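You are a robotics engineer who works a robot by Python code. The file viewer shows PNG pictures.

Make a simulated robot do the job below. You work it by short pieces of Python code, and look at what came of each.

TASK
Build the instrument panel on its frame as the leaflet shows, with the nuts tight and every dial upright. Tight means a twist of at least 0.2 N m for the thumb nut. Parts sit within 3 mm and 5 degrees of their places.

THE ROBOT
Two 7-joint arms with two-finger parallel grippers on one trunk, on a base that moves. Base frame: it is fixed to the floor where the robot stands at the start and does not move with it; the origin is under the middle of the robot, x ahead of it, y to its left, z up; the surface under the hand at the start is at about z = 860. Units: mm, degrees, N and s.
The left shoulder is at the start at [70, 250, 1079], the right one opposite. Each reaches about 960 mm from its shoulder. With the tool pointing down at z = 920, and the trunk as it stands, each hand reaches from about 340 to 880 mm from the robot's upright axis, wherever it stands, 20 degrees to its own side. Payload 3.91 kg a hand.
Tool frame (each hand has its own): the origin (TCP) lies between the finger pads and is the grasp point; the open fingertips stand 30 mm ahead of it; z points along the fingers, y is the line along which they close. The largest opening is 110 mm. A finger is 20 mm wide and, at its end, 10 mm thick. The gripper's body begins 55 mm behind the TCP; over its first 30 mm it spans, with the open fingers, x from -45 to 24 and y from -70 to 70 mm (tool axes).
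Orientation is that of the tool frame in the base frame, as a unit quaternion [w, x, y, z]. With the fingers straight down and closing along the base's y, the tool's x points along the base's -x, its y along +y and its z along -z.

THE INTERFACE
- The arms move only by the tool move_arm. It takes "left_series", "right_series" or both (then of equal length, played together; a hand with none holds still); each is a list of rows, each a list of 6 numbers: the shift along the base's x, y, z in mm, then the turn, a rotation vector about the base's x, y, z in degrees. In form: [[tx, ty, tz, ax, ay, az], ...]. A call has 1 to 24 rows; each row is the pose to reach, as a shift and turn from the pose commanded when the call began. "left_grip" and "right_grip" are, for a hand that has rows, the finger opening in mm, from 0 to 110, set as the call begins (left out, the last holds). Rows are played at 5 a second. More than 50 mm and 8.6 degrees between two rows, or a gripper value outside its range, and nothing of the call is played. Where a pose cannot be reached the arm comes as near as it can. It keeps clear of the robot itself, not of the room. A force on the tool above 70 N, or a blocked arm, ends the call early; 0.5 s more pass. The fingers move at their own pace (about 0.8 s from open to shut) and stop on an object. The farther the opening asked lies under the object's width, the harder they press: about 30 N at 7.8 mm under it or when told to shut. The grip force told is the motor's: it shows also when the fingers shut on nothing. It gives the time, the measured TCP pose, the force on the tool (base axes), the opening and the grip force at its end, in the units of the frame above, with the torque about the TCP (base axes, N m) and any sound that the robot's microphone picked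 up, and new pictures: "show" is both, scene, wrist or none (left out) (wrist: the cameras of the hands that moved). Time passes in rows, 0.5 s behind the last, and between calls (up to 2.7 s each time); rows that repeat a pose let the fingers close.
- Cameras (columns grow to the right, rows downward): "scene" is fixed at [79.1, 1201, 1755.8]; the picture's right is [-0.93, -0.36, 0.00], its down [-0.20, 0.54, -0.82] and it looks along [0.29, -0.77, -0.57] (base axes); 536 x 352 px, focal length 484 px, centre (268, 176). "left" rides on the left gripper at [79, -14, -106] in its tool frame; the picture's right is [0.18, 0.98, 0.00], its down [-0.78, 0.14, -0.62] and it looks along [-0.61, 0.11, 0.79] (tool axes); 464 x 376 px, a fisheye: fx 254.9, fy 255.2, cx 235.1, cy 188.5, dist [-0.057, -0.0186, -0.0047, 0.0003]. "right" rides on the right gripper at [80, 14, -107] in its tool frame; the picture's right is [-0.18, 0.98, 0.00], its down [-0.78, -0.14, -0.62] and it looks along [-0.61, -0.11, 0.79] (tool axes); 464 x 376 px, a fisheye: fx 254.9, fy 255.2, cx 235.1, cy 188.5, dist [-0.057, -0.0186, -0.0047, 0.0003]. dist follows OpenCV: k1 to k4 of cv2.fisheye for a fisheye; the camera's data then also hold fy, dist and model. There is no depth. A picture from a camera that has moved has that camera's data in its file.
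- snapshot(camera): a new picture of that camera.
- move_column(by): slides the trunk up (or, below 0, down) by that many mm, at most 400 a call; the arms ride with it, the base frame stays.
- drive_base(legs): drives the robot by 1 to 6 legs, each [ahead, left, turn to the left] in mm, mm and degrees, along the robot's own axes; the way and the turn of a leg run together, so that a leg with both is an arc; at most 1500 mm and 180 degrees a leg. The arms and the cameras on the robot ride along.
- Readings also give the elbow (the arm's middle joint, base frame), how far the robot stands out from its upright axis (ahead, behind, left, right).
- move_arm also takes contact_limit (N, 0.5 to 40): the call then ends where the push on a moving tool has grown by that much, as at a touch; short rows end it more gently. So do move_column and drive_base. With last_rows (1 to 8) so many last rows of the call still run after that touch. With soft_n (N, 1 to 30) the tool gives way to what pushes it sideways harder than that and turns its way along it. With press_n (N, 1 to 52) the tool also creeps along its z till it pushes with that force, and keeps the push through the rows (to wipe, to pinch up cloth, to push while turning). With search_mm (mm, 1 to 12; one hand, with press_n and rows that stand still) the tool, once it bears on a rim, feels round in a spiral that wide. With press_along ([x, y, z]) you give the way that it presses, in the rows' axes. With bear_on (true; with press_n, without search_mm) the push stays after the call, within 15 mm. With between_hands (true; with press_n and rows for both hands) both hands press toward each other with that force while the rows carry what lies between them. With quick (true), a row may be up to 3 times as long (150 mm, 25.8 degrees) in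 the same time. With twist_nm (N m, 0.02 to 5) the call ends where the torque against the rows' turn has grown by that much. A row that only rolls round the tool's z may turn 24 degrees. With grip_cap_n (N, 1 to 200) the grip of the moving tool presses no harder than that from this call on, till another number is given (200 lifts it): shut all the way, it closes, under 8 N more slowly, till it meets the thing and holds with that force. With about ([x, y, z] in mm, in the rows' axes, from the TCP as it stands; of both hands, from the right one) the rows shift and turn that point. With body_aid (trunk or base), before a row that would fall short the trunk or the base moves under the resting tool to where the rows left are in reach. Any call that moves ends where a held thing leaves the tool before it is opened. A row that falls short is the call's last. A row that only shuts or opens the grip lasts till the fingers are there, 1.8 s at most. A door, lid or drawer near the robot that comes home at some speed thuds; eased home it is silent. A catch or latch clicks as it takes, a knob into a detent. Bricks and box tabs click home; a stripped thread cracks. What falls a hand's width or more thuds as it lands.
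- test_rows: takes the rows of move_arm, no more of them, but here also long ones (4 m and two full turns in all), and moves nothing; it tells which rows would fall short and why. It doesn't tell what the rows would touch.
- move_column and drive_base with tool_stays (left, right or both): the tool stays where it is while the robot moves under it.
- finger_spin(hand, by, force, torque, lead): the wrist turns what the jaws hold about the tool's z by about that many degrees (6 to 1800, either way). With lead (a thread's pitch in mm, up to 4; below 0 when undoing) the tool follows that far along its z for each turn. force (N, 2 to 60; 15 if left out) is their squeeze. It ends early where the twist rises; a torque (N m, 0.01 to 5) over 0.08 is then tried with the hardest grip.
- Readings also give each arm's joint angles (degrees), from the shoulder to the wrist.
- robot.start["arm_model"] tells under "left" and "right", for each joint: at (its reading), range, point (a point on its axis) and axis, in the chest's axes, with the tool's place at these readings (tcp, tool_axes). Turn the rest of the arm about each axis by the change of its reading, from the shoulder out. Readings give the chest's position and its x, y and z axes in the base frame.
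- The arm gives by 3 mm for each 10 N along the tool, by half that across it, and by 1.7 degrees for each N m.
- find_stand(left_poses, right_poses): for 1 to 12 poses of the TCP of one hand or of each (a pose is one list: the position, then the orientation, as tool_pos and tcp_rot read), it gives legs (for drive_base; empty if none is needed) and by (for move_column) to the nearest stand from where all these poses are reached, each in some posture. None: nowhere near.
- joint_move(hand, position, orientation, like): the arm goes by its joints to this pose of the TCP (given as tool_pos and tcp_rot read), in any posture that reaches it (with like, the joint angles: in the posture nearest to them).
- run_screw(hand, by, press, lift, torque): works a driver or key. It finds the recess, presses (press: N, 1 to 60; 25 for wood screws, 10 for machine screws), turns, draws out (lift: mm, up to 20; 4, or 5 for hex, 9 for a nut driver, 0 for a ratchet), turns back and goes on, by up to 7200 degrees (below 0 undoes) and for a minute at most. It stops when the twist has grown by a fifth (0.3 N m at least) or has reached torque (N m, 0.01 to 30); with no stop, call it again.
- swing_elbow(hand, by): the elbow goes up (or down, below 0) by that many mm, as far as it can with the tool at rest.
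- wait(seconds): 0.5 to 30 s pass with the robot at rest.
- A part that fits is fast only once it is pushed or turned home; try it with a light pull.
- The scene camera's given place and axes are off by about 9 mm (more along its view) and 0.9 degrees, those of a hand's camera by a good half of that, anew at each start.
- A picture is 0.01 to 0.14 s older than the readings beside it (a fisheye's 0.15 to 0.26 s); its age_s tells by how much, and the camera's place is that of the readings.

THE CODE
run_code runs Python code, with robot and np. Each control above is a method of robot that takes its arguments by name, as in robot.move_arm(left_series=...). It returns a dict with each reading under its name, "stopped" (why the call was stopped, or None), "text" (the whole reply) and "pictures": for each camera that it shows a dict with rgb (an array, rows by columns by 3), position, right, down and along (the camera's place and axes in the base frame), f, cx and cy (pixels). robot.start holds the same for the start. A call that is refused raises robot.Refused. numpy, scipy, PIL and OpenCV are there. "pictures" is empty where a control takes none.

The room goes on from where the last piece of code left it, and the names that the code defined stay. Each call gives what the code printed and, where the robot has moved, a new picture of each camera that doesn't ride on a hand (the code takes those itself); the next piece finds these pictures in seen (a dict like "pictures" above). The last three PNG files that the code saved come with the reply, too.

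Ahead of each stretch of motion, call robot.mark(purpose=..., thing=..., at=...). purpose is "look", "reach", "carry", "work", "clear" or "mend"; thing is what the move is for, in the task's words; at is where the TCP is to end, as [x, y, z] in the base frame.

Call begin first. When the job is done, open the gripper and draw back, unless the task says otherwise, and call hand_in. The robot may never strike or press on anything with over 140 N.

Request:
begin()

```text
The code runs in /workdir/runs/start0.
clock: 0.0
left_tool_pos: [478.9, 148.5, 1172.9]
left_tcp_rot: [-0.001, 0.0, 1.0, 0.0]
left_force: [0.0, 0.0, 0.3]
left_ft_torque: [0.03, -0.02, 0.0]
left_width: 109.9
left_gripper_force: 0.1
left_joint angles: [109.9, 35.7, -69.9, 104.2, -64.4, 115.2, -102.7]
left_elbow: [383.2, 469.0, 1199.6]
right_tool_pos: [431.2, -252.6, 1181.3]
right_tcp_rot: [-0.001, 0.0, 1.0, 0.0]
right_force: [0.5, 0.4, 0.1]
right_ft_torque: [0.02, 0.02, 0.01]
right_width: 109.9
right_gripper_force: 0.1
right_joint angles: [118.3, 52.6, -76.0, 112.2, -57.7, 115.2, -110.7]
right_elbow: [295.0, -556.5, 1207.7]
trunk travel left (down, up): [-514.0, 426.0]
robot x, y, heading: [-4.2, -0.0, -0.1]
stands out: [526.0, 290.0, 546.0, 634.0]
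chest position: [3.0, -0.4, 1079.0]
chest axes: [[1.0, 0.0, -0.0035], [0.0, 1.0, 0.0004], [0.0035, -0.0004, 1.0]]
at 0 s; pictures: scene
```

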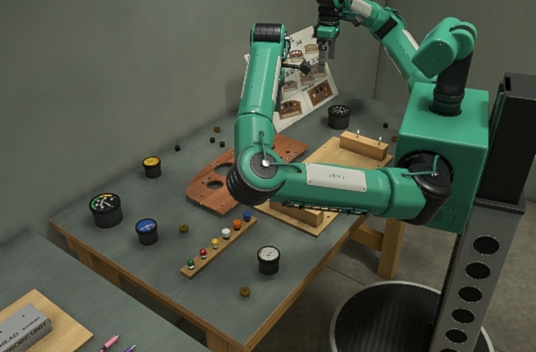

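```python
from PIL import Image
import cv2, json
print(robot.start.keys())
print(robot.start['arm_model'])
P={}
for c in ['scene','left','right']:
    r=robot.snapshot(camera=c)
    p=r['pictures'][c]
    P[c]=p
    print(c,{k:v for k,v in p.items() if k!='rgb'})
    im=Image.fromarray(p['rgb']); im=im.resize((im.width*3,im.height*3),Image.LANCZOS); im.save(f'{c}0.png')
```

```text
dict_keys(['stopped', 'text', 'clock', 'left_tool_pos', 'left_tcp_rot', 'left_force', 'left_ft_torque', 'left_width', 'left_gripper_force', 'left_joint angles', 'left_elbow', 'right_tool_pos', 'right_tcp_rot', 'right_force', 'right_ft_torque', 'right_width', 'right_gripper_force', 'right_joint angles', 'right_elbow', 'trunk travel left (down, up)', 'robot x, y, heading', 'stands out', 'chest position', 'chest axes', 'pictures', 'arm_model'])
{'left': {'at': [109.85, 35.67, -69.91, 104.23, -64.44, 115.16, -102.69], 'range': [[-66.0, 170.0], [-23.0, 147.0], [-147.0, 147.0], [2.0, 144.0], [-164.0, 164.0], [-115.0, 115.0], [-172.0, 172.0]], 'point': [[66.2, 174.9, 0.5], [66.2, 250.5, 0.5], [157.7, 320.4, 33.9], [379.4, 468.5, 122.0], [419.4, 371.6, 180.5], [468.9, 149.5, 287.8], [469.2, 149.4, 232.8]], 'axis': [[0.0, -1.0, 0.0004], [-0.343, 0.0004, 0.9394], [-0.7631, -0.5833, -0.2784], [0.5103, -0.2795, -0.8133], [-0.1968, 0.8827, -0.4268], [0.9754, 0.2203, 0.0058], [-0.0061, 0.0005, 1.0]], 'slides': [False, False, False, False, False, False, False], 'tcp': [470.1, 149.4, 97.8], 'tool_axes': [[-1.0, -0.0006, -0.0061], [-0.0006, 1.0, -0.0005], [0.0061, -0.0005, -1.0]]}, 'right': {'at': [118.32, 52.58, -76.01, 112.24, -57.67, 115.18, -110.73], 'range': [[-66.0, 170.0], [-23.0, 147.0], [-147.0, 147.0], [2.0, 144.0], [-164.0, 164.0], [-115.0, 115.0], [-172.0, 172.0]], 'point': [[66.2, -173.9, 0.6], [66.2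, -249.5, 0.7], [130.2, -344.8, 35.5], [291.0, -555.4, 128.5], [342.7, -465.4, 188.8], [422.7, -252.4, 296.3], [423.0, -252.4, 241.3]], 'axis': [[0.0, -1.0, 0.0004], [0.4776, -0.0004, -0.8786], [0.5339, -0.794, 0.2906], [-0.6321, -0.1466, 0.7609], [0.3177, 0.8466, 0.4271], [-0.9352, 0.354, -0.006], [0.0062, -0.0005, -1.0]], 'slides': [False, False, False, False, False, False, False], 'tcp': [423.8, -252.5, 106.3], 'tool_axes': [[-1.0, 0.0, -0.0062], [0.0, 1.0, -0.0005], [0.0062, -0.0005, -1.0]]}}
scene {'position': array([  79.1, 1201. , 1755.8]), 'right': array([-0.9348, -0.3551,  0.    ]), 'down': array([-0.2038,  0.5363, -0.819 ]), 'along': array([ 0.2909, -0.7656, -0.5737]), 'f': 483.6, 'cx': 268.0, 'cy': 176.0, 'age_s': 0.048}
left {'position': array([ 398.9,  134.4, 1279.3]), 'right': array([-1.78e-01,  9.84e-01, -4.00e-04]), 'down': array([0.7755, 0.1405, 0.6154]), 'along': array([ 0.6057,  0.1092, -0.7882]), 'f': 254.9, 'cx': 235.1, 'cy': 188.5, 'fy': 255.2, 'dist': array([-0.057 , -0.0186, -0.0047,  0.0003]), 'model': 'fisheye', 'age_s': 0.198}
right {'position': array([ 351.9, -239.6, 1288.9]), 'right': array([1.78e-01, 9.84e-01, 8.00e-04]), 'down': array([ 0.7753, -0.1408,  0.6158]), 'along': array([ 0.6061, -0.109 , -0.7879]), 'f': 254.9, 'cx': 235.1, 'cy': 188.5, 'fy': 255.2, 'dist': array([-0.057 , -0.0186, -0.0047,  0.0003]), 'model': 'fisheye', 'age_s': 0.195}
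at 0 s; pictures: scene0.png, left0.png, right0.png
```

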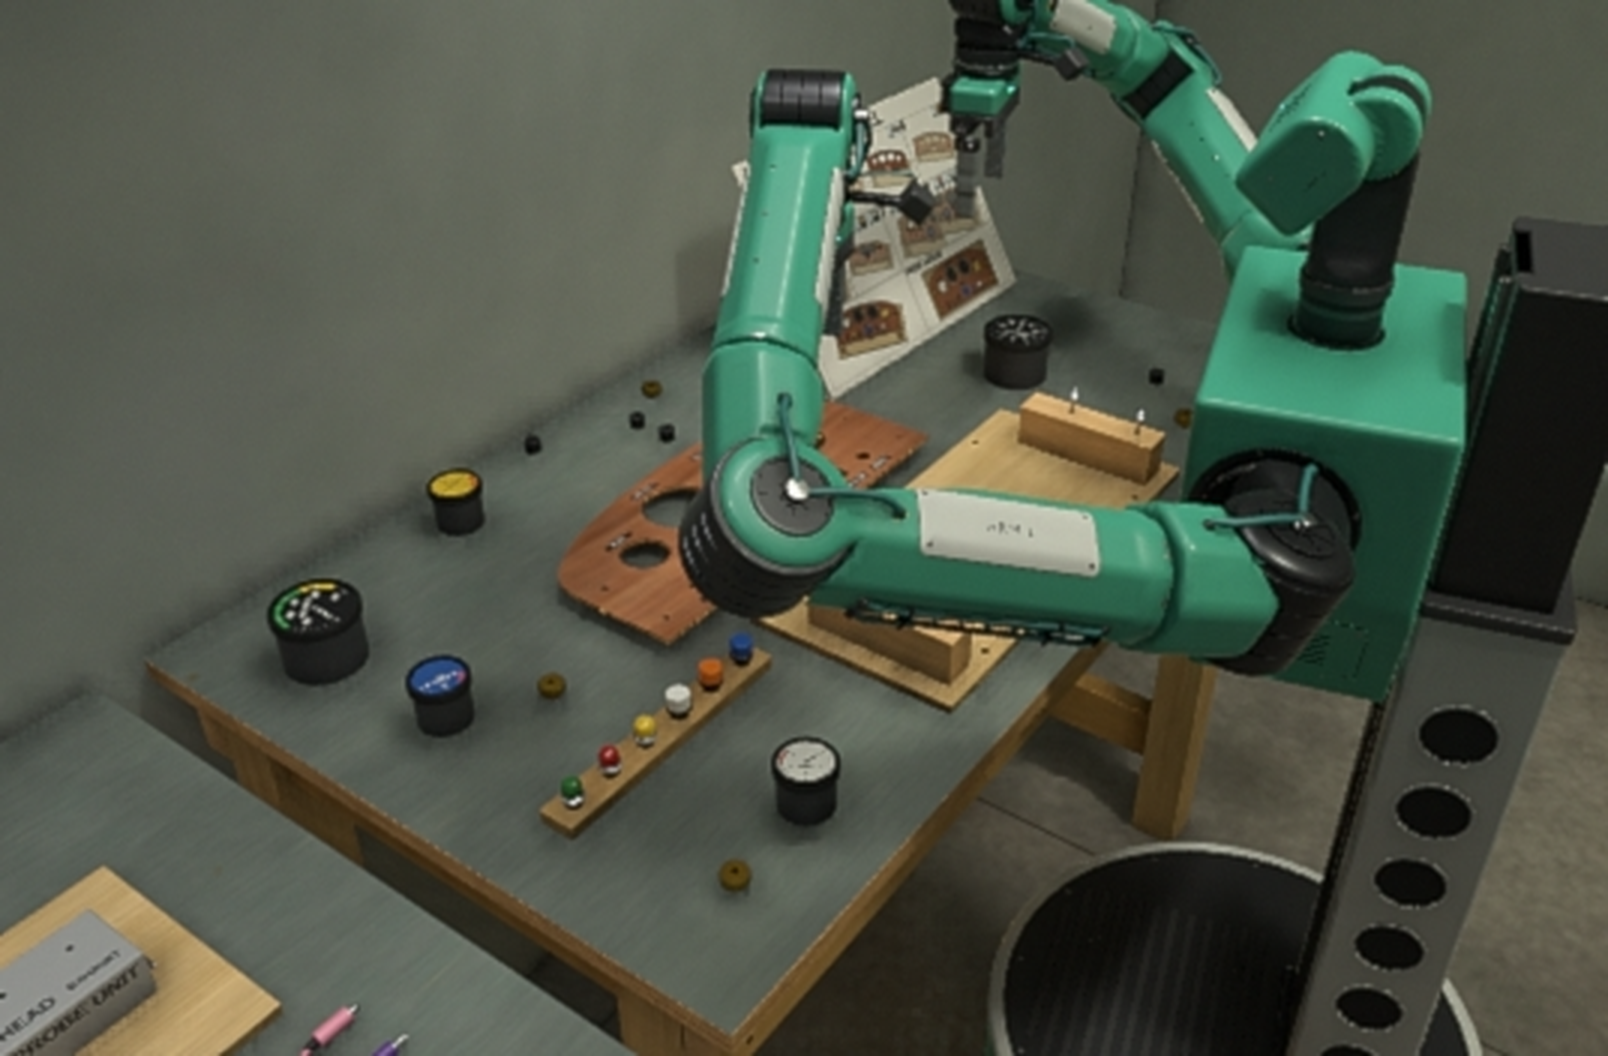

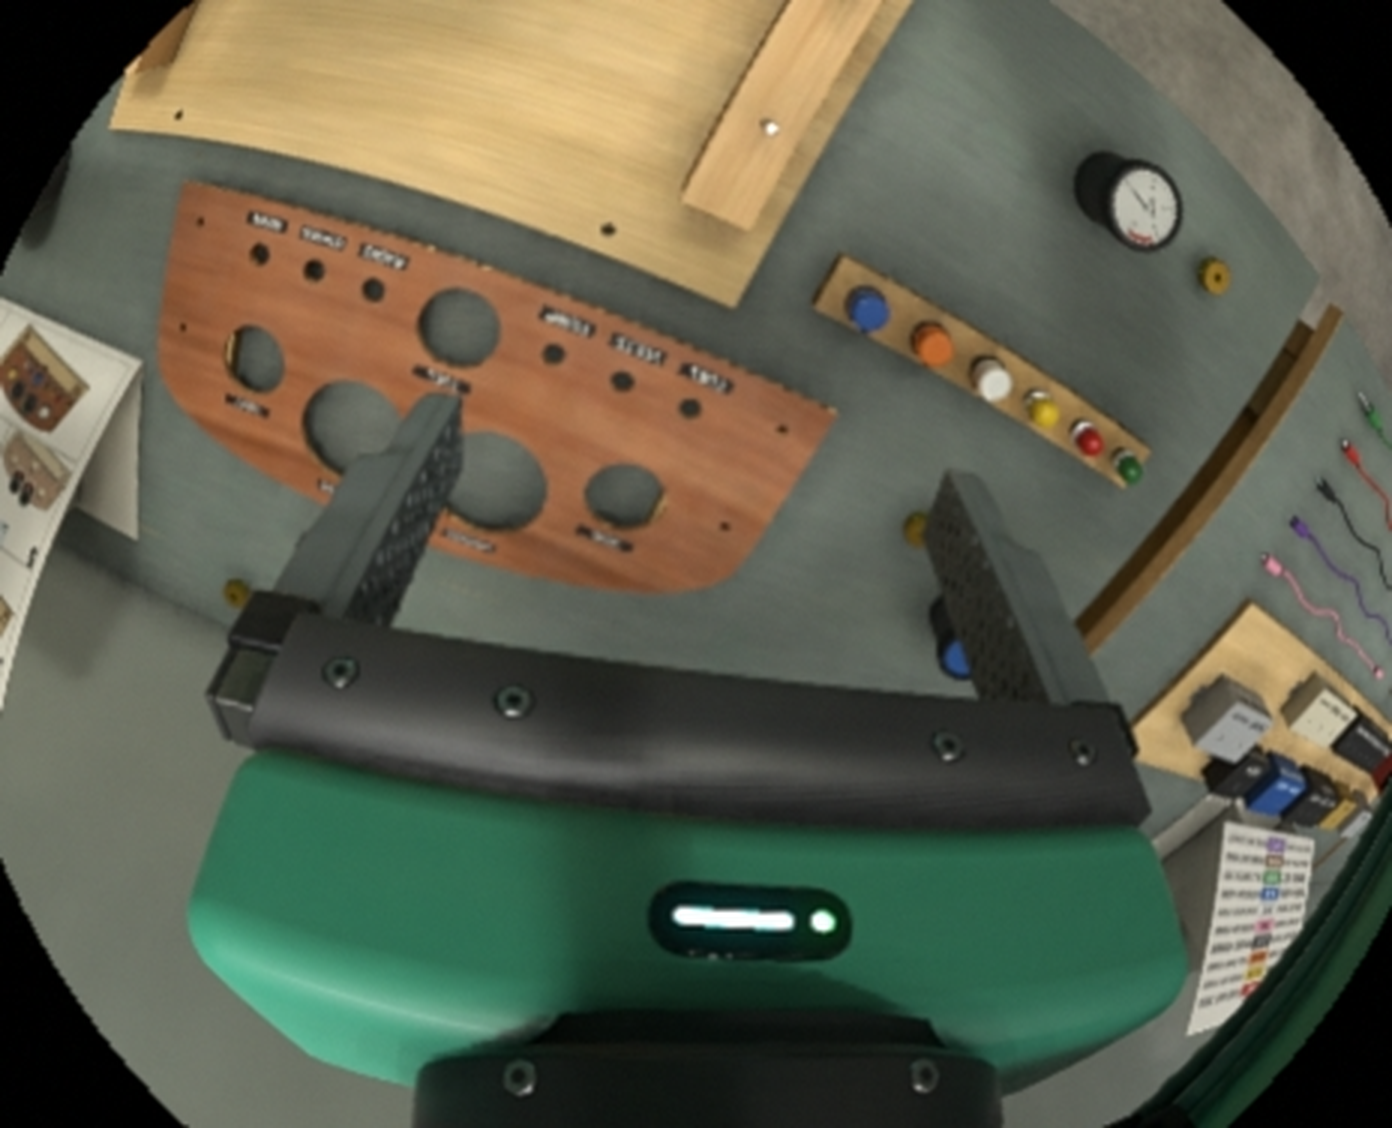

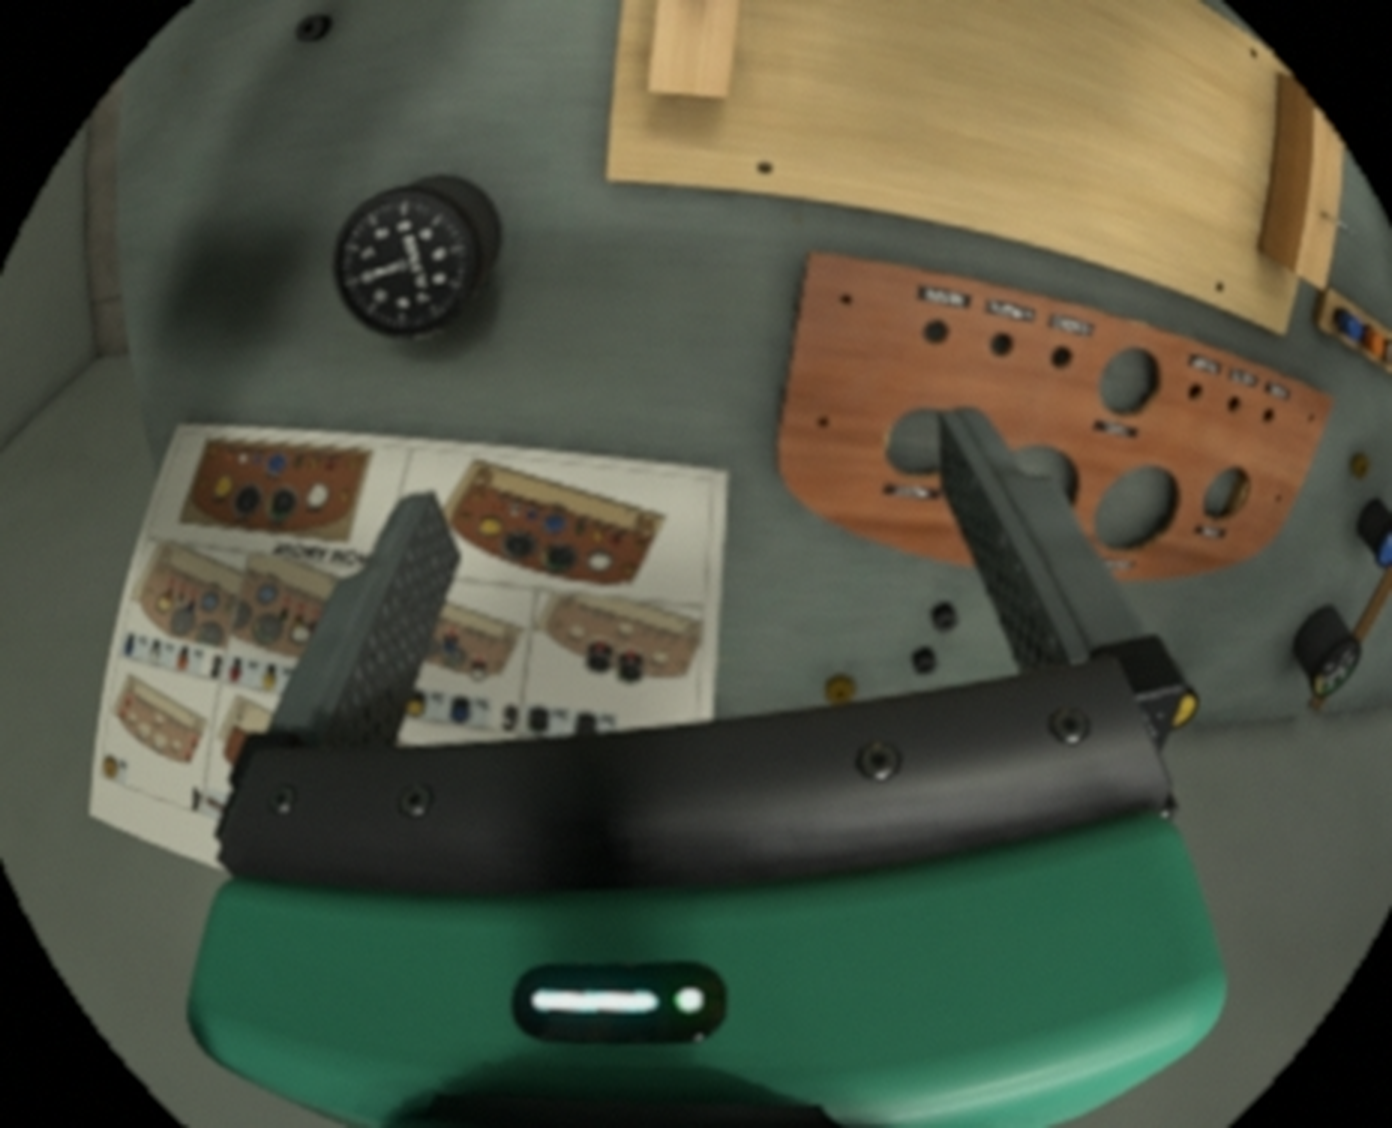

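```python
from scipy.spatial.transform import Rotation as Rot
def proj(p,X):
    X=np.asarray(X,float); d=X-np.asarray(p['position'])
    x=d@np.asarray(p['right']); y=d@np.asarray(p['down']); z=d@np.asarray(p['along'])
    if p.get('model')=='fisheye':
        r=np.hypot(x,y); th=np.arctan2(r,z); k=p['dist']
        thd=th*(1+k[0]*th**2+k[1]*th**4+k[2]*th**6+k[3]*th**8)
        s=thd/np.maximum(r,1e-9)
        u=p['cx']+p['f']*x*s; v=p['cy']+p['fy']*y*s
        u=np.where(th<1.35,u,-1e4)
        return np.stack([u,v],-1)
    u=p['cx']+p['f']*x/z; v=p['cy']+p['f']*y/z
    u=np.where(z>0,u,-1e4)
    return np.stack([u,v],-1)
def ray(p,u,v):
    if p.get('model')=='fisheye':
        a=(u-p['cx'])/p['f']; b=(v-p['cy'])/p['fy']; thd=np.hypot(a,b); th=thd; k=p['dist']
        for _ in range(30):
            th=thd/(1+k[0]*th**2+k[1]*th**4+k[2]*th**6+k[3]*th**8)
        s=np.sin(th)/max(thd,1e-9); c=np.array([a*s,b*s,np.cos(th)])
    else:
        c=np.array([(u-p['cx'])/p['f'],(v-p['cy'])/p['f'],1.]); c/=np.linalg.norm(c)
    return c[0]*np.asarray(p['right'])+c[1]*np.asarray(p['down'])+c[2]*np.asarray(p['along'])
def onz(p,u,v,z):
    d=ray(p,u,v); o=np.asarray(p['position']); return o+d*(z-o[2])/d[2]
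def tri(obs):
    A=np.zeros((3,3)); b=np.zeros(3)
    for p,u,v in obs:
        d=ray(p,u,v); M=np.eye(3)-np.outer(d,d); A+=M; b+=M@np.asarray(p['position'])
    X=np.linalg.solve(A,b)
    return X,[np.round(proj(p,X)-[u,v],1) for p,u,v in obs]
def plane_view(p,o,eu,ev,w,h,s):
    uu,vv=np.meshgrid((np.arange(int(w*s))+.5)/s,(np.arange(int(h*s))+.5)/s)
    X=np.asarray(o)+uu[...,None]*np.asarray(eu)+vv[...,None]*np.asarray(ev)
    m=proj(p,X).astype(np.float32)
    return cv2.remap(p['rgb'],m[...,0],m[...,1],cv2.INTER_CUBIC)
def ortho(p,z,x0,x1,y0,y1,s=2,grid=50,name=None,gain=1.0):
    # image up = +x, image left = +y
    im=plane_view(p,[x1,y1,z],[0,-1,0],[-1,0,0],y1-y0,x1-x0,s)
    if gain!=1: im=np.clip(im.astype(float)*gain,0,255).astype(np.uint8)
    im=np.ascontiguousarray(im)
    if grid:
        ov=im.copy()
        for x in range(int(np.ceil(x0/grid)*grid),int(x1)+1,grid):
            r=int(round((x1-x)*s)); cv2.line(ov,(0,r),(im.shape[1],r),(0,255,255),1)
        for y in range(int(np.ceil(y0/grid)*grid),int(y1)+1,grid):
            c=int(round((y1-y)*s)); cv2.line(ov,(c,0),(c,im.shape[0]),(0,255,255),1)
        im=cv2.addWeighted(im,.75,ov,.25,0)
        for x in range(int(np.ceil(x0/grid)*grid),int(x1)+1,grid):
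            cv2.putText(im,str(x),(2,int((x1-x)*s)-2),0,.4,(255,255,0),1)
        for y in range(int(np.ceil(y0/grid)*grid),int(y1)+1,grid):
            cv2.putText(im,str(y),(int((y1-y)*s)+2,12),0,.4,(255,255,0),1)
    if name: Image.fromarray(im).save(name)
    return im
def big(p,name,s=3,rot=False,box=None):
    im=Image.fromarray(p['rgb'])
    if box: im=im.crop(box)
    im=im.resize((int(im.width*s),int(im.height*s)),Image.BICUBIC)
    if rot: im=im.rotate(180)
    im.save(name)
for c in P: ortho(P[c],860,200,900,-650,650,s=1.3,name=f'o_{c}.png')
```

```text
at 0 s; pictures: o_scene.png, o_left.png, o_right.png
```

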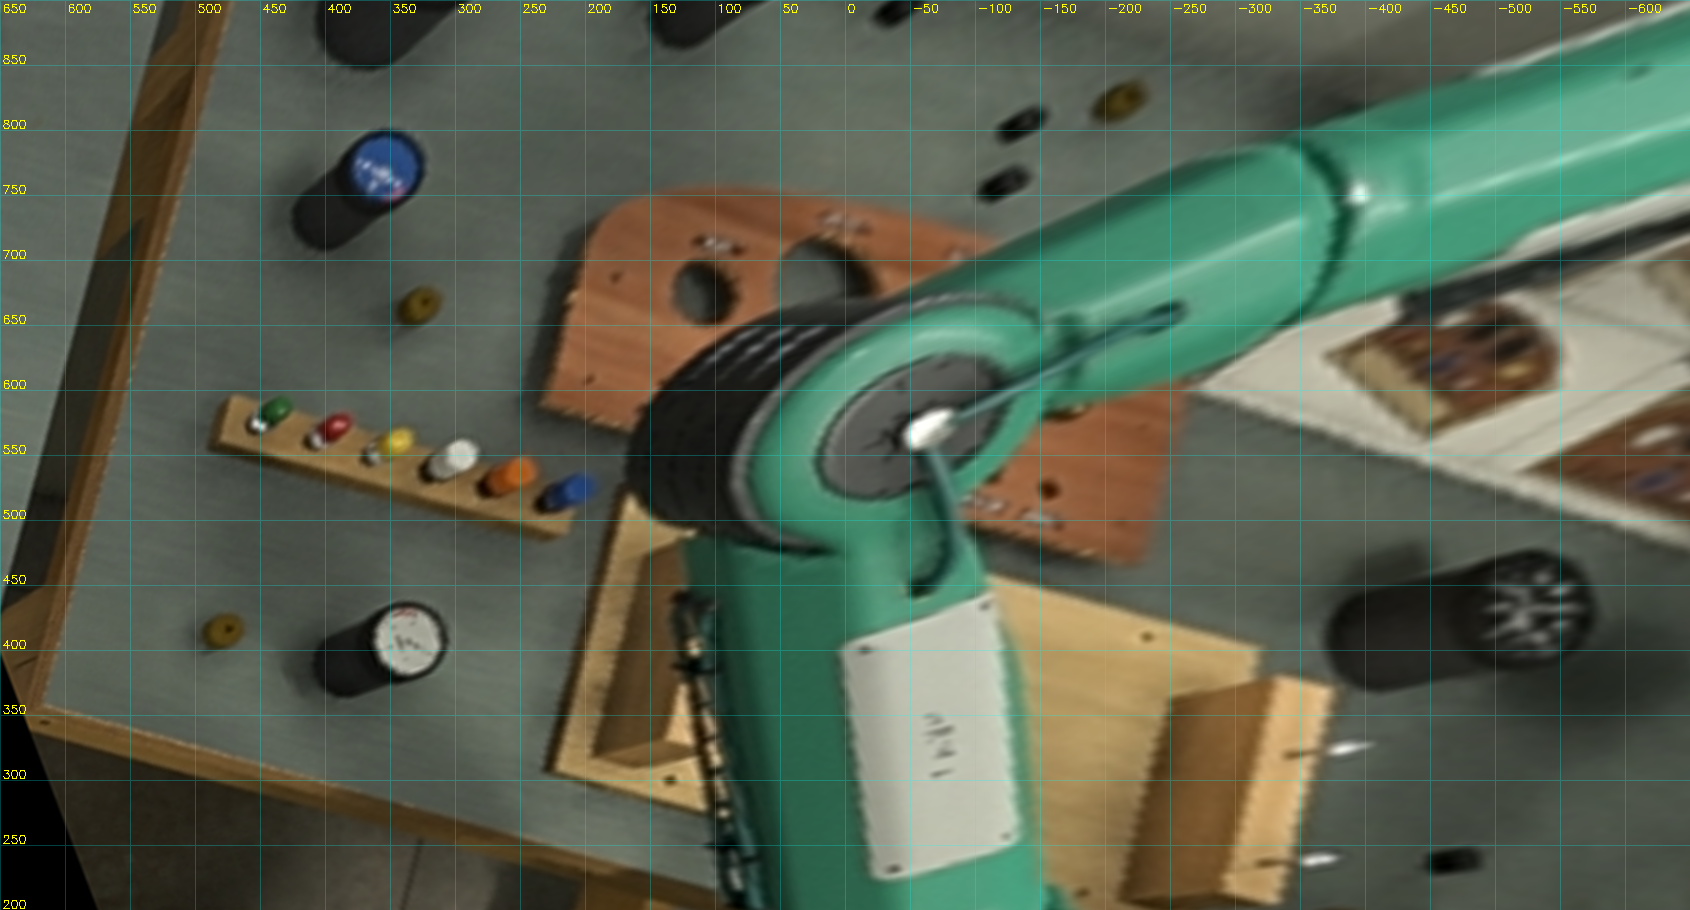

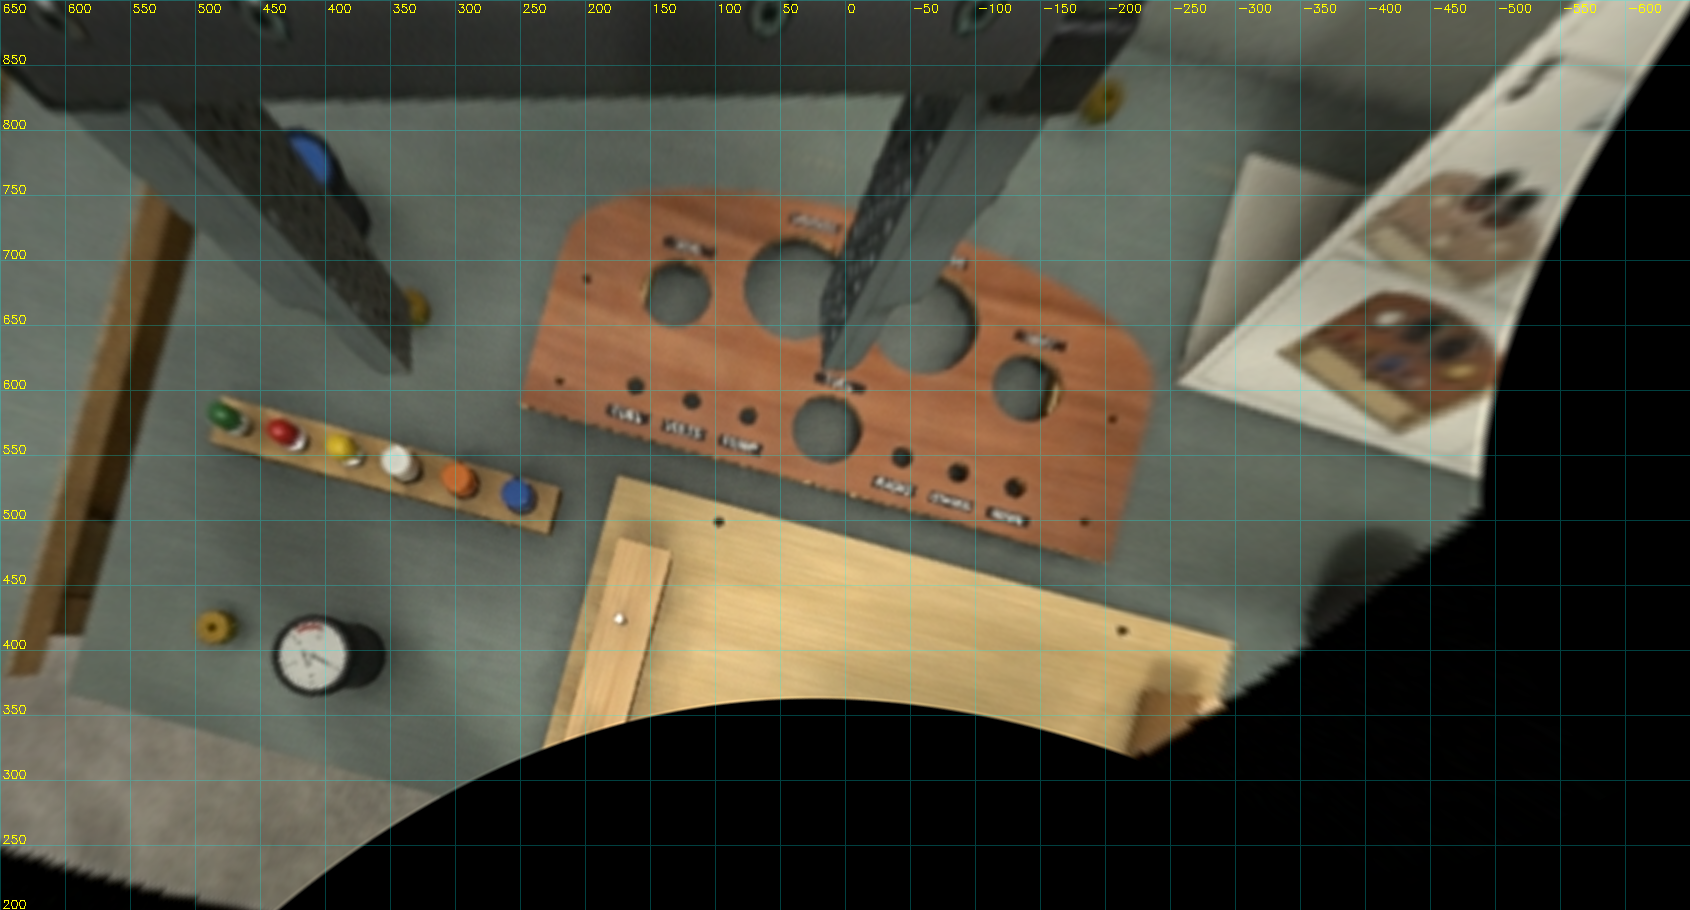

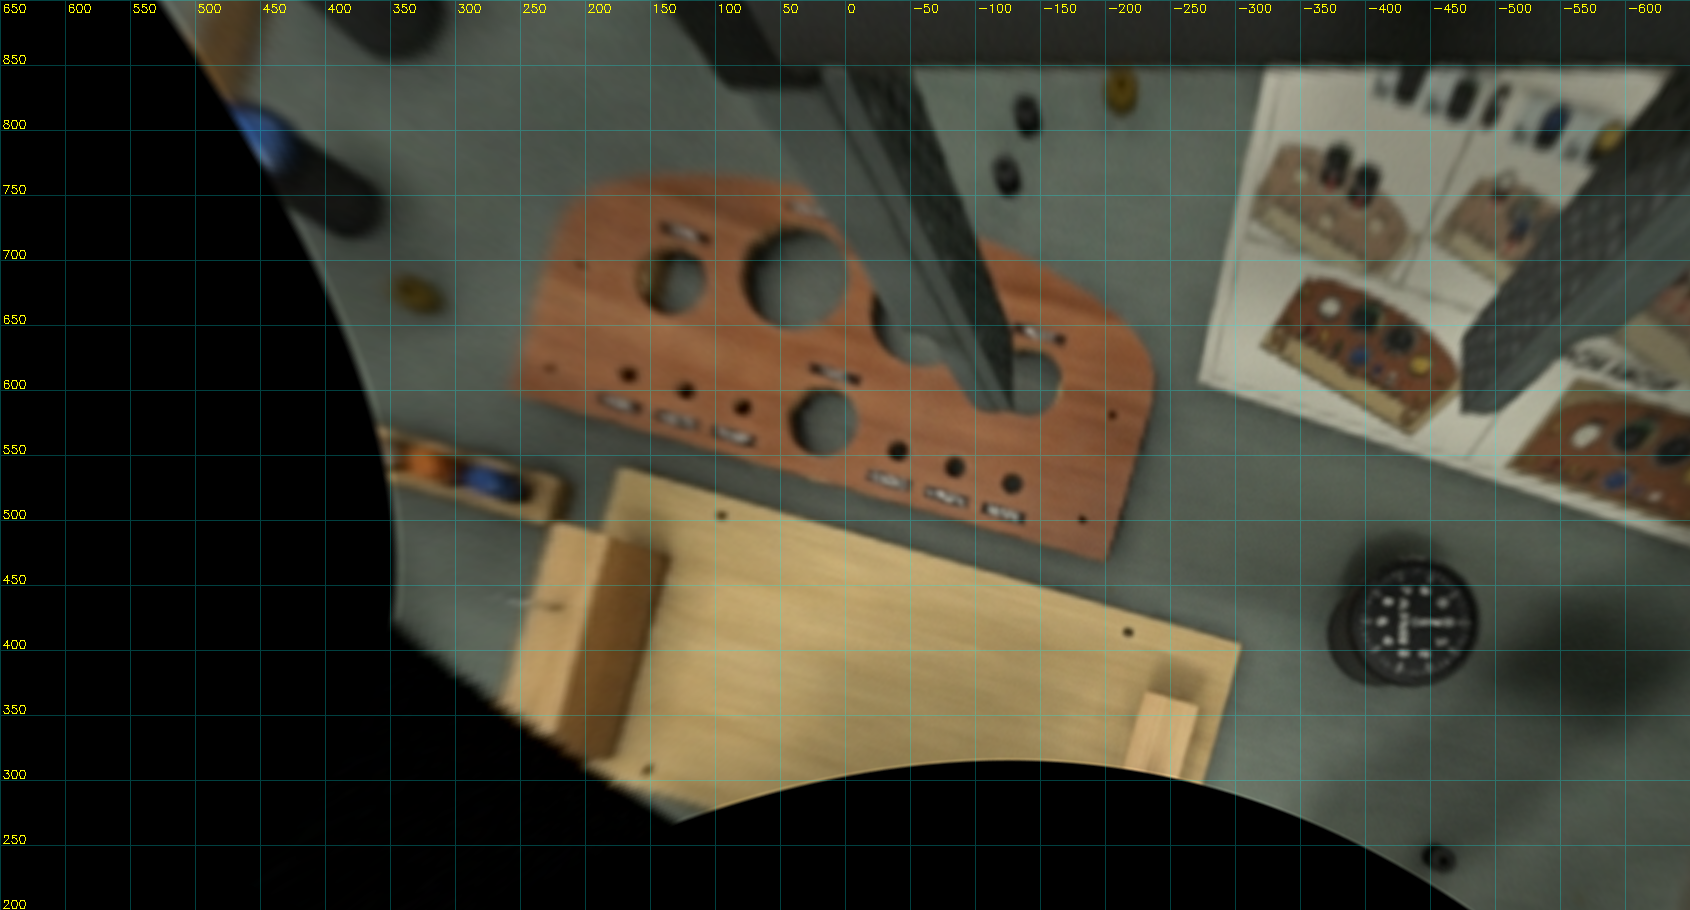

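```python
def o3(c,u,v): return (P[c],(u+.5)/3-.5,(v+.5)/3-.5)
np.set_printoptions(precision=1,suppress=True,linewidth=150)
for n,obs in dict(BL=[o3('right',727,470),o3('scene',828,400),o3('left',141,360)],BR=[o3('right',180,425),o3('scene',1015,282)],TR=[o3('right',92,812),o3('scene',937,78)],
  panelBR=[o3('right',808,254),o3('left',184,183),o3('scene',927,437)],panelBL=[o3('right',1332,398),o3('left',836,411),o3('scene',668,643)],
  hole1=[o3('right',846,299),o3('left',201,221)],hole2=[o3('right',823,422),o3('left',184,328)],hole3=[o3('right',1311,417),o3('left',782,429)],hole4=[o3('right',1279,497),o3('left',725,526)],
  baseTL=[o3('right',1287,333),o3('left',737,306)],baseTR=[o3('right',608,180),o3('left',110,128),o3('scene',1003,409)],
  bh1=[o3('right',765,168),o3('left',179,115)],bh2=[o3('right',1220,287),o3('left',608,229)],
  stud=[o3('right',1345,226),o3('left',772,128)],
  nut1=[o3('right',840,689),o3('left',236,593),o3('scene',652,388)],
  nut2=[o3('right',1359,465),o3('left',918,528),o3('scene',552,684)],
  nut3=[o3('left',1216,276),o3('scene',735,873)],
  ).items():
    print(n,*tri(obs))
TL=ray(*o3('scene',735,165))
```

```text
BL [ 609.3 -270.2  852.4] [array([ 0.8, -0.6]), array([-0.5,  0.7]), array([-1.6,  0.5])]
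BR [ 471.7 -669.   862.7] [array([ 0.1, -0.5]), array([-0.2, -0.2])]
TR [ 610.3 -705.7 1125.6] [array([0.4, 0.2]), array([ 0.2, -0.1])]
panelBR [ 464.7 -200.5  869.8] [array([ 0.8, -1.1]), array([-2.2, -0.5]), array([-1.5,  0.8])]
panelBL [586.2 243.9 870.3] [array([ 0.5, -2.2]), array([-1.9,  1.3]), array([-1.1, -0.2])]
hole1 [ 498.8 -182.7  861.5] [array([-0. , -0.5]), array([-0.1,  0.4])]
hole2 [ 579.8 -205.5  859.5] [array([-0. , -0.6]), array([-0.1,  0.6])]
hole3 [607.3 217.8 867.1] [array([-0. , -1.5]), array([-0.6,  2. ])]
hole4 [686.9 197.9 864.4] [array([-0.1, -1.5]), array([-0.5,  1.9])]
baseTL [535.4 175.9 860.6] [array([-0. , -1.2]), array([-0.5,  1.6])]
baseTR [ 402.2 -302.7  863.1] [array([ 0.4, -1.2]), array([-2. , -0.9]), array([-2.2,  1.2])]
bh1 [ 415.  -217.3  854.3] [array([0. , 0.1]), array([ 0. , -0.1])]
bh2 [501.2  96.4 858.7] [array([-0. , -1.2]), array([-0.5,  1.5])]
stud [420.6 166.7 937.4] [array([ 0. , -0.6]), array([-0.3,  0.8])]
nut1 [ 823.9 -208.4  860. ] [array([ 1.4, -1.7]), array([-2.7,  0.2]), array([-1.3,  0.5])]
nut2 [665.4 327.1 861.2] [array([ 0.5, -1.8]), array([-1.8,  1.5]), array([-0.7, -0. ])]
nut3 [414.7 480.4 865.2] [array([ 0.1, -0.9]), array([-0.8, -0.2])]
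at 0 s; pictures: none, as the robot has not moved
```

```python
S=dict(robot.start)
def upd(r):
    global S
    for k,v in r.items():
        if k not in('pictures',): S[k]=v
    return r
def q2R(q): return Rot.from_quat([q[1],q[2],q[3],q[0]])
def R2q(R):
    q=R.as_quat(); return [float(q[3]),float(q[0]),float(q[1]),float(q[2])]
def pose(h): return np.array(S[h+'_tool_pos'],float),q2R(S[h+'_tcp_rot'])
DOWN=q2R([0,0,1,0])
def Rz(a): return Rot.from_euler('z',a,degrees=True)
def Ry(a): return Rot.from_euler('y',a,degrees=True)
def Rx(a): return Rot.from_euler('x',a,degrees=True)
def ori(yaw,pitch=0,roll=0): # pitch>0: fingers lean forward (toward the hand's heading)
    return Rz(yaw)*Ry(-pitch)*Rx(roll)*DOWN
def dense(p0,R0,wps,blend=25):
    pts=[(np.array(p0,float),R0)]+[(np.array(p,float),R) for p,R in wps]
    Ps=[];Rs=[]
    for (a,Ra),(b,Rb) in zip(pts[:-1],pts[1:]):
        rv=(Rb*Ra.inv()).as_rotvec()
        L=max(np.linalg.norm(b-a),np.degrees(np.linalg.norm(rv))*50/8.6)
        n=max(2,int(L/2))
        for t in np.arange(n)/n:
            Ps.append(a+(b-a)*t); Rs.append((Rot.from_rotvec(rv*t)*Ra))
    Ps.append(pts[-1][0]); Rs.append(pts[-1][1])
    Ps=np.array(Ps)
    if blend and len(pts)>2:
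        k=int(blend/2); N=len(Ps); Q=Ps.copy()
        for i in range(N):
            w=min(k,i,N-1-i); Q[i]=Ps[i-w:i+w+1].mean(0)
        Ps=Q
    return Ps,Rs
def mkrows(h,wps,step=42,n=None,blend=25,start=None,ease=True):
    p0,R0=start if start else pose(h)
    Ps,Rs=dense(p0,R0,wps,blend)
    ds=[0]+[max(np.linalg.norm(Ps[i+1]-Ps[i]),np.degrees((Rs[i+1]*Rs[i].inv()).magnitude())*50/8.6) for i in range(len(Ps)-1)]
    s=np.cumsum(ds); L=s[-1]
    if n is None: n=max(1,int(np.ceil(L/step))+(1 if ease and L>step else 0))
    w=np.ones(n)
    if ease and n>=3: w[0]=.6; w[-1]=.45
    ss=np.cumsum(w)/w.sum()*L
    rows=[]
    for x in ss:
        i=min(max(np.searchsorted(s,x)-1,0),len(s)-2); t=0 if s[i+1]==s[i] else min(1,(x-s[i])/(s[i+1]-s[i]))
        p=Ps[i]+(Ps[i+1]-Ps[i])*t; R=Rot.from_rotvec((Rs[i+1]*Rs[i].inv()).as_rotvec()*t)*Rs[i]
        rows.append([float(v) for v in list(p-p0)+list(np.degrees((R*R0.inv()).as_rotvec()))])
    return rows
def brief(r,hs=('left','right')):
    print('t',r.get('clock'),'stopped:',r.get('stopped'))
    for h in hs:
        p,R=pose(h); M=R.as_matrix()
        yaw=np.degrees(np.arctan2(-M[0,1],M[1,1]))
        print(' ',h,p,'z',np.round(M[:,2],3).tolist(),'yaw %.1f'%yaw,'F',S[h+'_force'],'T',S[h+'_ft_torque'],'w',S[h+'_width'],'g',S[h+'_gripper_force'],'J',S[h+'_joint angles'])
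def snap(c):
    return robot.snapshot(camera=c)['pictures'][c]
tp=[509,-453,1100]; tR=ori(-19,44)
rows=mkrows('right',[(tp,tR)])
print(len(rows)); print(robot.test_rows(right_series=rows)['text'])
```

```text
8
every row is in reach
at 0 s; pictures: scene
```

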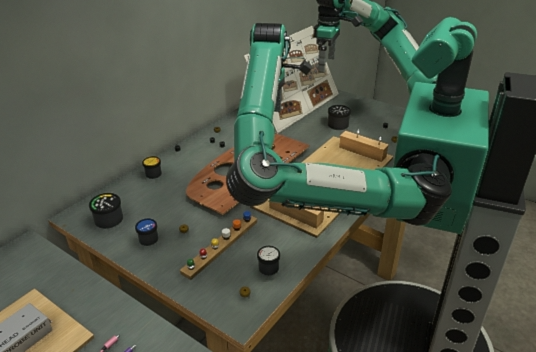

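```python
robot.mark(purpose='look',thing='leaflet',at=tp)
r=upd(robot.move_arm(right_series=rows)); brief(r,['right']); print(r['text'])
L1=snap('right')
big(L1,'l1.png',3,rot=True)
BL=np.array([609.3,-270.2,855]);BR=np.array([471.7,-669,858]);TR=np.array([610.3,-705.7,1125.6])
eu=(BR-BL)/np.linalg.norm(BR-BL); ev=BR-TR; ev-=eu*(ev@eu); H=np.linalg.norm(ev); ev/=H
def leaf(p,name,s=3.5,box=(-15,-15,450,330)):
    o=BL-ev*H+eu*box[0]+ev*box[1]
    im=plane_view(p,o,eu,ev,box[2],box[3],s); Image.fromarray(im).save(name); return im
leaf(L1,'l1r.png');
```

```text
t 2.9 stopped: None
  right [ 509.6 -453.1 1101.4] z [0.655, -0.231, -0.719] yaw -19.3 F [0.3, 0.4, 0.2] T [-0.01, -0.01, 0.0] w 109.9 g 0.0 J [113.5, 83.5, -85.9, 126.4, -110.3, 88.7, -121.3]
clock: 2.9
left_tool_pos: [477.7, 147.6, 1172.2]
left_tcp_rot: [-0.001, 0.0, 1.0, 0.001]
left_force: [0.1, 0.0, -0.3]
left_ft_torque: [-0.03, 0.02, -0.01]
left_width: 109.9
left_gripper_force: 0.1
left_joint angles: [109.8, 35.6, -69.9, 104.1, -64.5, 115.2, -102.8]
left_elbow: [383.2, 469.0, 1199.6]
right_tool_pos: [509.6, -453.1, 1101.4]
right_tcp_rot: [0.369, 0.155, 0.914, -0.064]
right_force: [0.3, 0.4, 0.2]
right_ft_torque: [-0.01, -0.01, 0.0]
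right_width: 109.9
right_gripper_force: 0.0
right_joint angles: [113.5, 83.5, -85.9, 126.4, -110.3, 88.7, -121.3]
right_elbow: [127.1, -646.1, 1108.3]
right joints allow a turn about the tool's z of: [290.0, -50.0]
trunk travel left (down, up): [-514.0, 426.0]
robot x, y, heading: [-4.2, -0.0, -0.1]
stands out: [557.0, 290.0, 546.0, 720.0]
chest position: [2.5, -0.9, 1079.4]
chest axes: [[1.0, 0.0, -0.0031], [0.0, 1.0, 0.0009], [0.0031, -0.0009, 1.0]]
at 3 s; pictures: scene, l1.png, l1r.png
```

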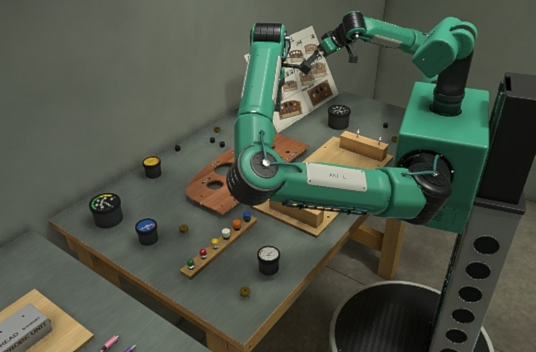

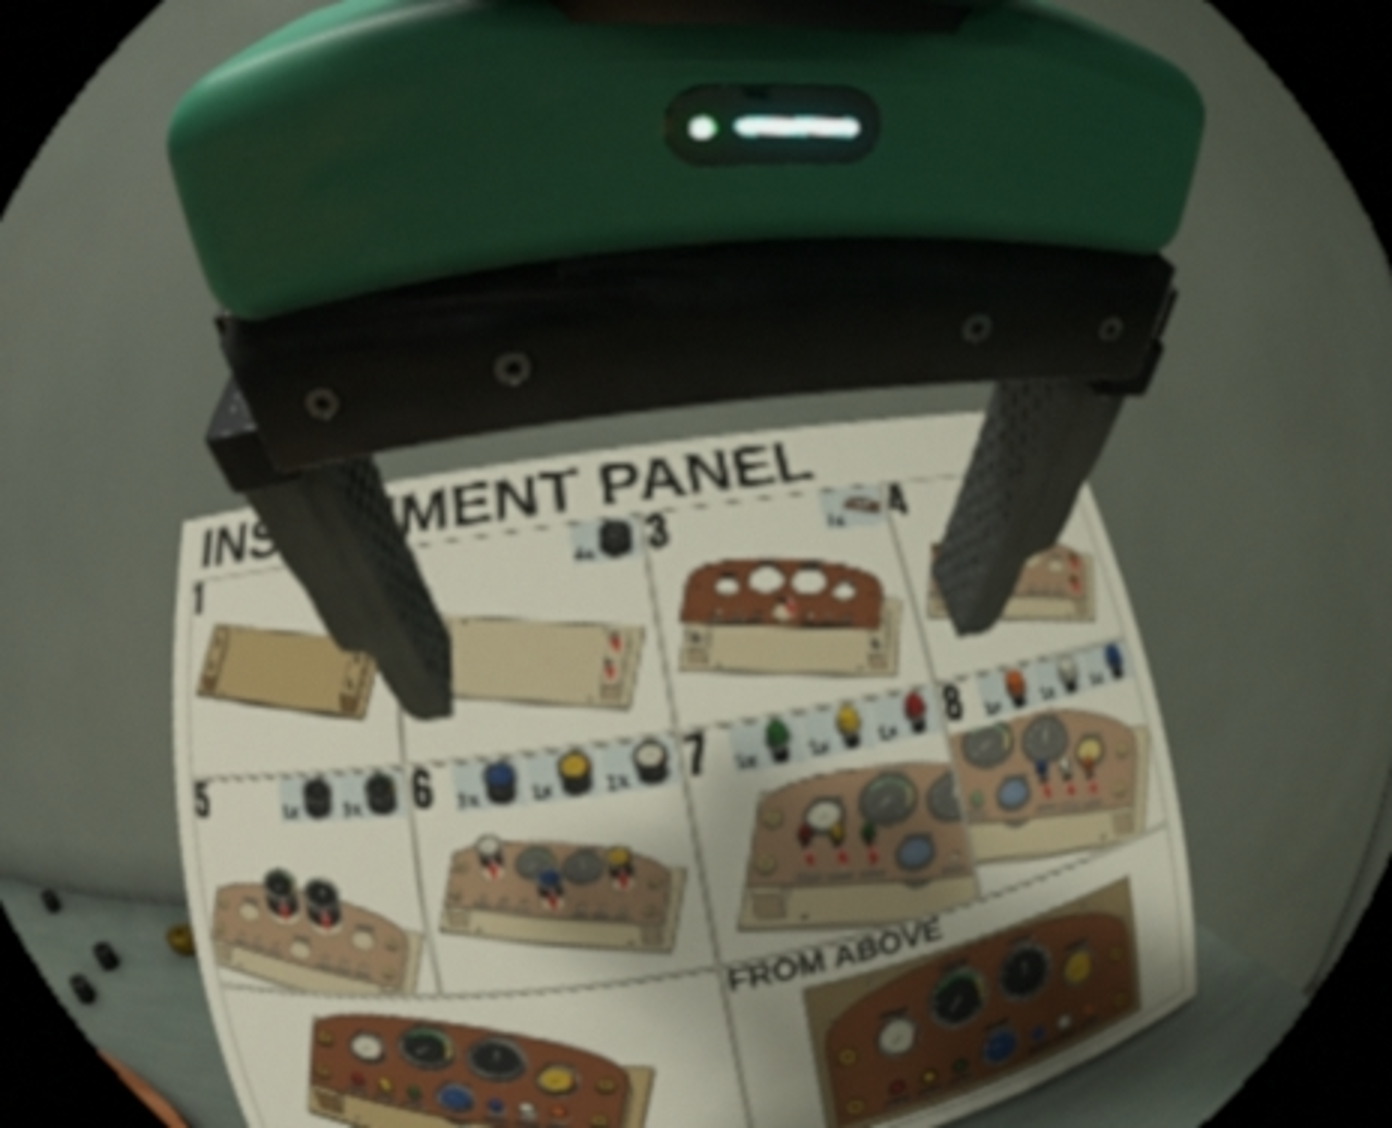

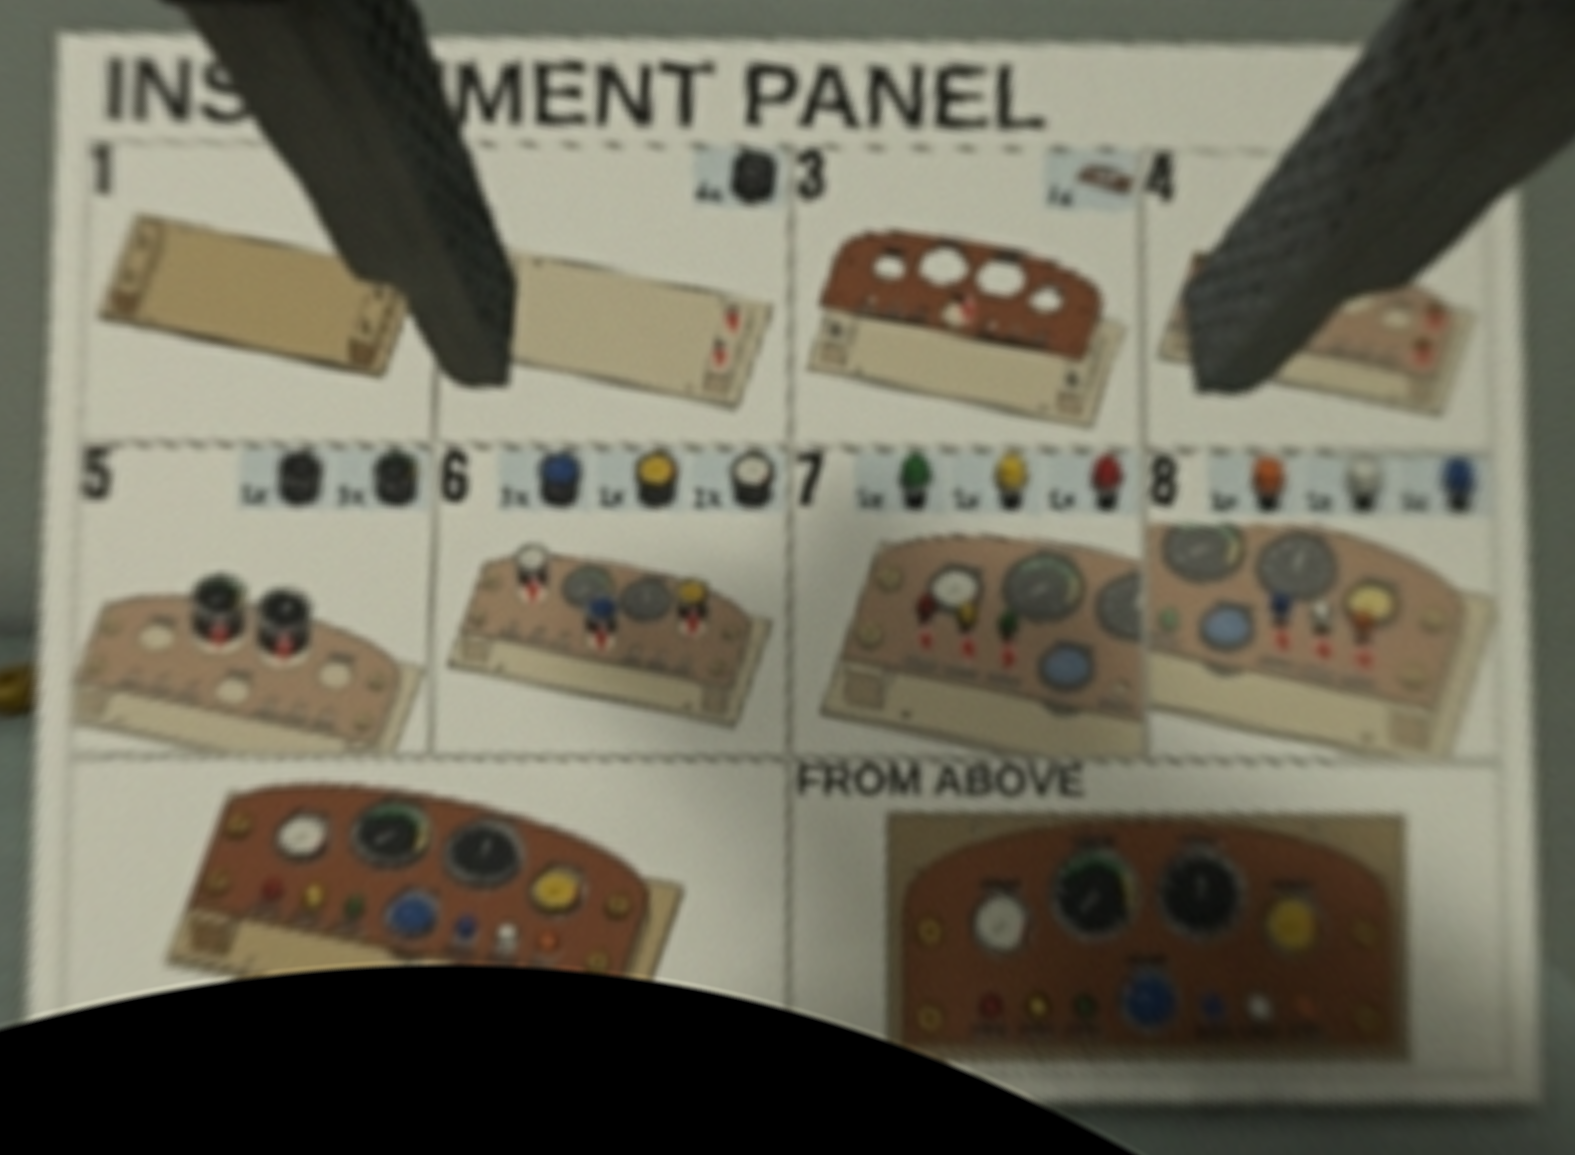

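```python
def snapavg(c,n=6):
    ps=[snap(c) for _ in range(n)]
    p=dict(ps[-1]); p['rgb']=np.clip(np.mean([q['rgb'].astype(float) for q in ps],0)+.5,0,255).astype(np.uint8)
    p['f32']=np.mean([q['rgb'].astype(np.float32) for q in ps],0)
    if c!='scene': p['tool']=pose(c)
    p['cam']=c
    return p
def sharpen(p,sig=1.0,it=12):
    f=p.get('f32',p['rgb'].astype(np.float32))+1; u=f.copy()
    for _ in range(it):
        u=u*cv2.GaussianBlur(f/np.maximum(cv2.GaussianBlur(u,(0,0),sig),1e-3),(0,0),sig)
    q=dict(p); q['rgb']=np.clip(u,0,255).astype(np.uint8); return q
t0=S['clock']
L1=snapavg('right',10)
r=robot.snapshot(camera='scene'); print(r['text'][:300]); print(r.keys())
Ls=sharpen(L1,1.0,25); Ls['rgb']=np.clip(Ls['rgb']*1.35,0,255).astype(np.uint8)
leaf(Ls,'a.png',8,(215,195,190,110))
leaf(Ls,'b.png',4,(0,20,420,200))
sc=P['scene']
for z in (1150,1180,1200,1230):
    print(z,[onz(*o3('scene',u,v),z) for u,v in [(1240,248),(1465,272),(1462,440),(1200,412)]])
for z in (850,):
    print([onz(*o3('scene',u,v),z) for u,v in [(735,1035),(148,657),(1100,650),(1183,417),(1156,378),(533,445),(637,422),(667,435)]])
```

```text
taken
dict_keys(['stopped', 'text', 'taken', 'pictures'])
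1150 [array([ 152.2, -223.4, 1150. ]), array([ -59.8, -243.7, 1150. ]), array([ -59.7,   90.8, 1150. ]), array([ 142.1,  120.4, 1150. ])]
1180 [array([ 148.6, -152.9, 1180. ]), array([ -52.9, -172.1, 1180. ]), array([ -52.8,  145.8, 1180. ]), array([ 139. ,  173.9, 1180. ])]
1200 [array([ 146.2, -105.8, 1200. ]), array([ -48.3, -124.4, 1200. ]), array([ -48.2,  182.4, 1200. ]), array([ 136.9,  209.6, 1200. ])]
1230 [array([ 142.5,  -35.3, 1230. ]), array([ -41.4,  -52.9, 1230. ]), array([ -41.4,  237.4, 1230. ]), array([ 133.8,  263.1, 1230. ])]
[array([358.3, 609.2, 850. ]), array([1055.4,  419.3,  850. ]), array([197.4,  82.1, 850. ]), array([ 191. , -395.1,  850. ]), array([ 238.5, -481.6,  850. ]), array([901.7, -55.6, 850. ]), array([ 810. , -147.3,  850. ]), array([ 762.9, -132.7,  850. ])]
at 3 s; pictures: a.png, b.png
```

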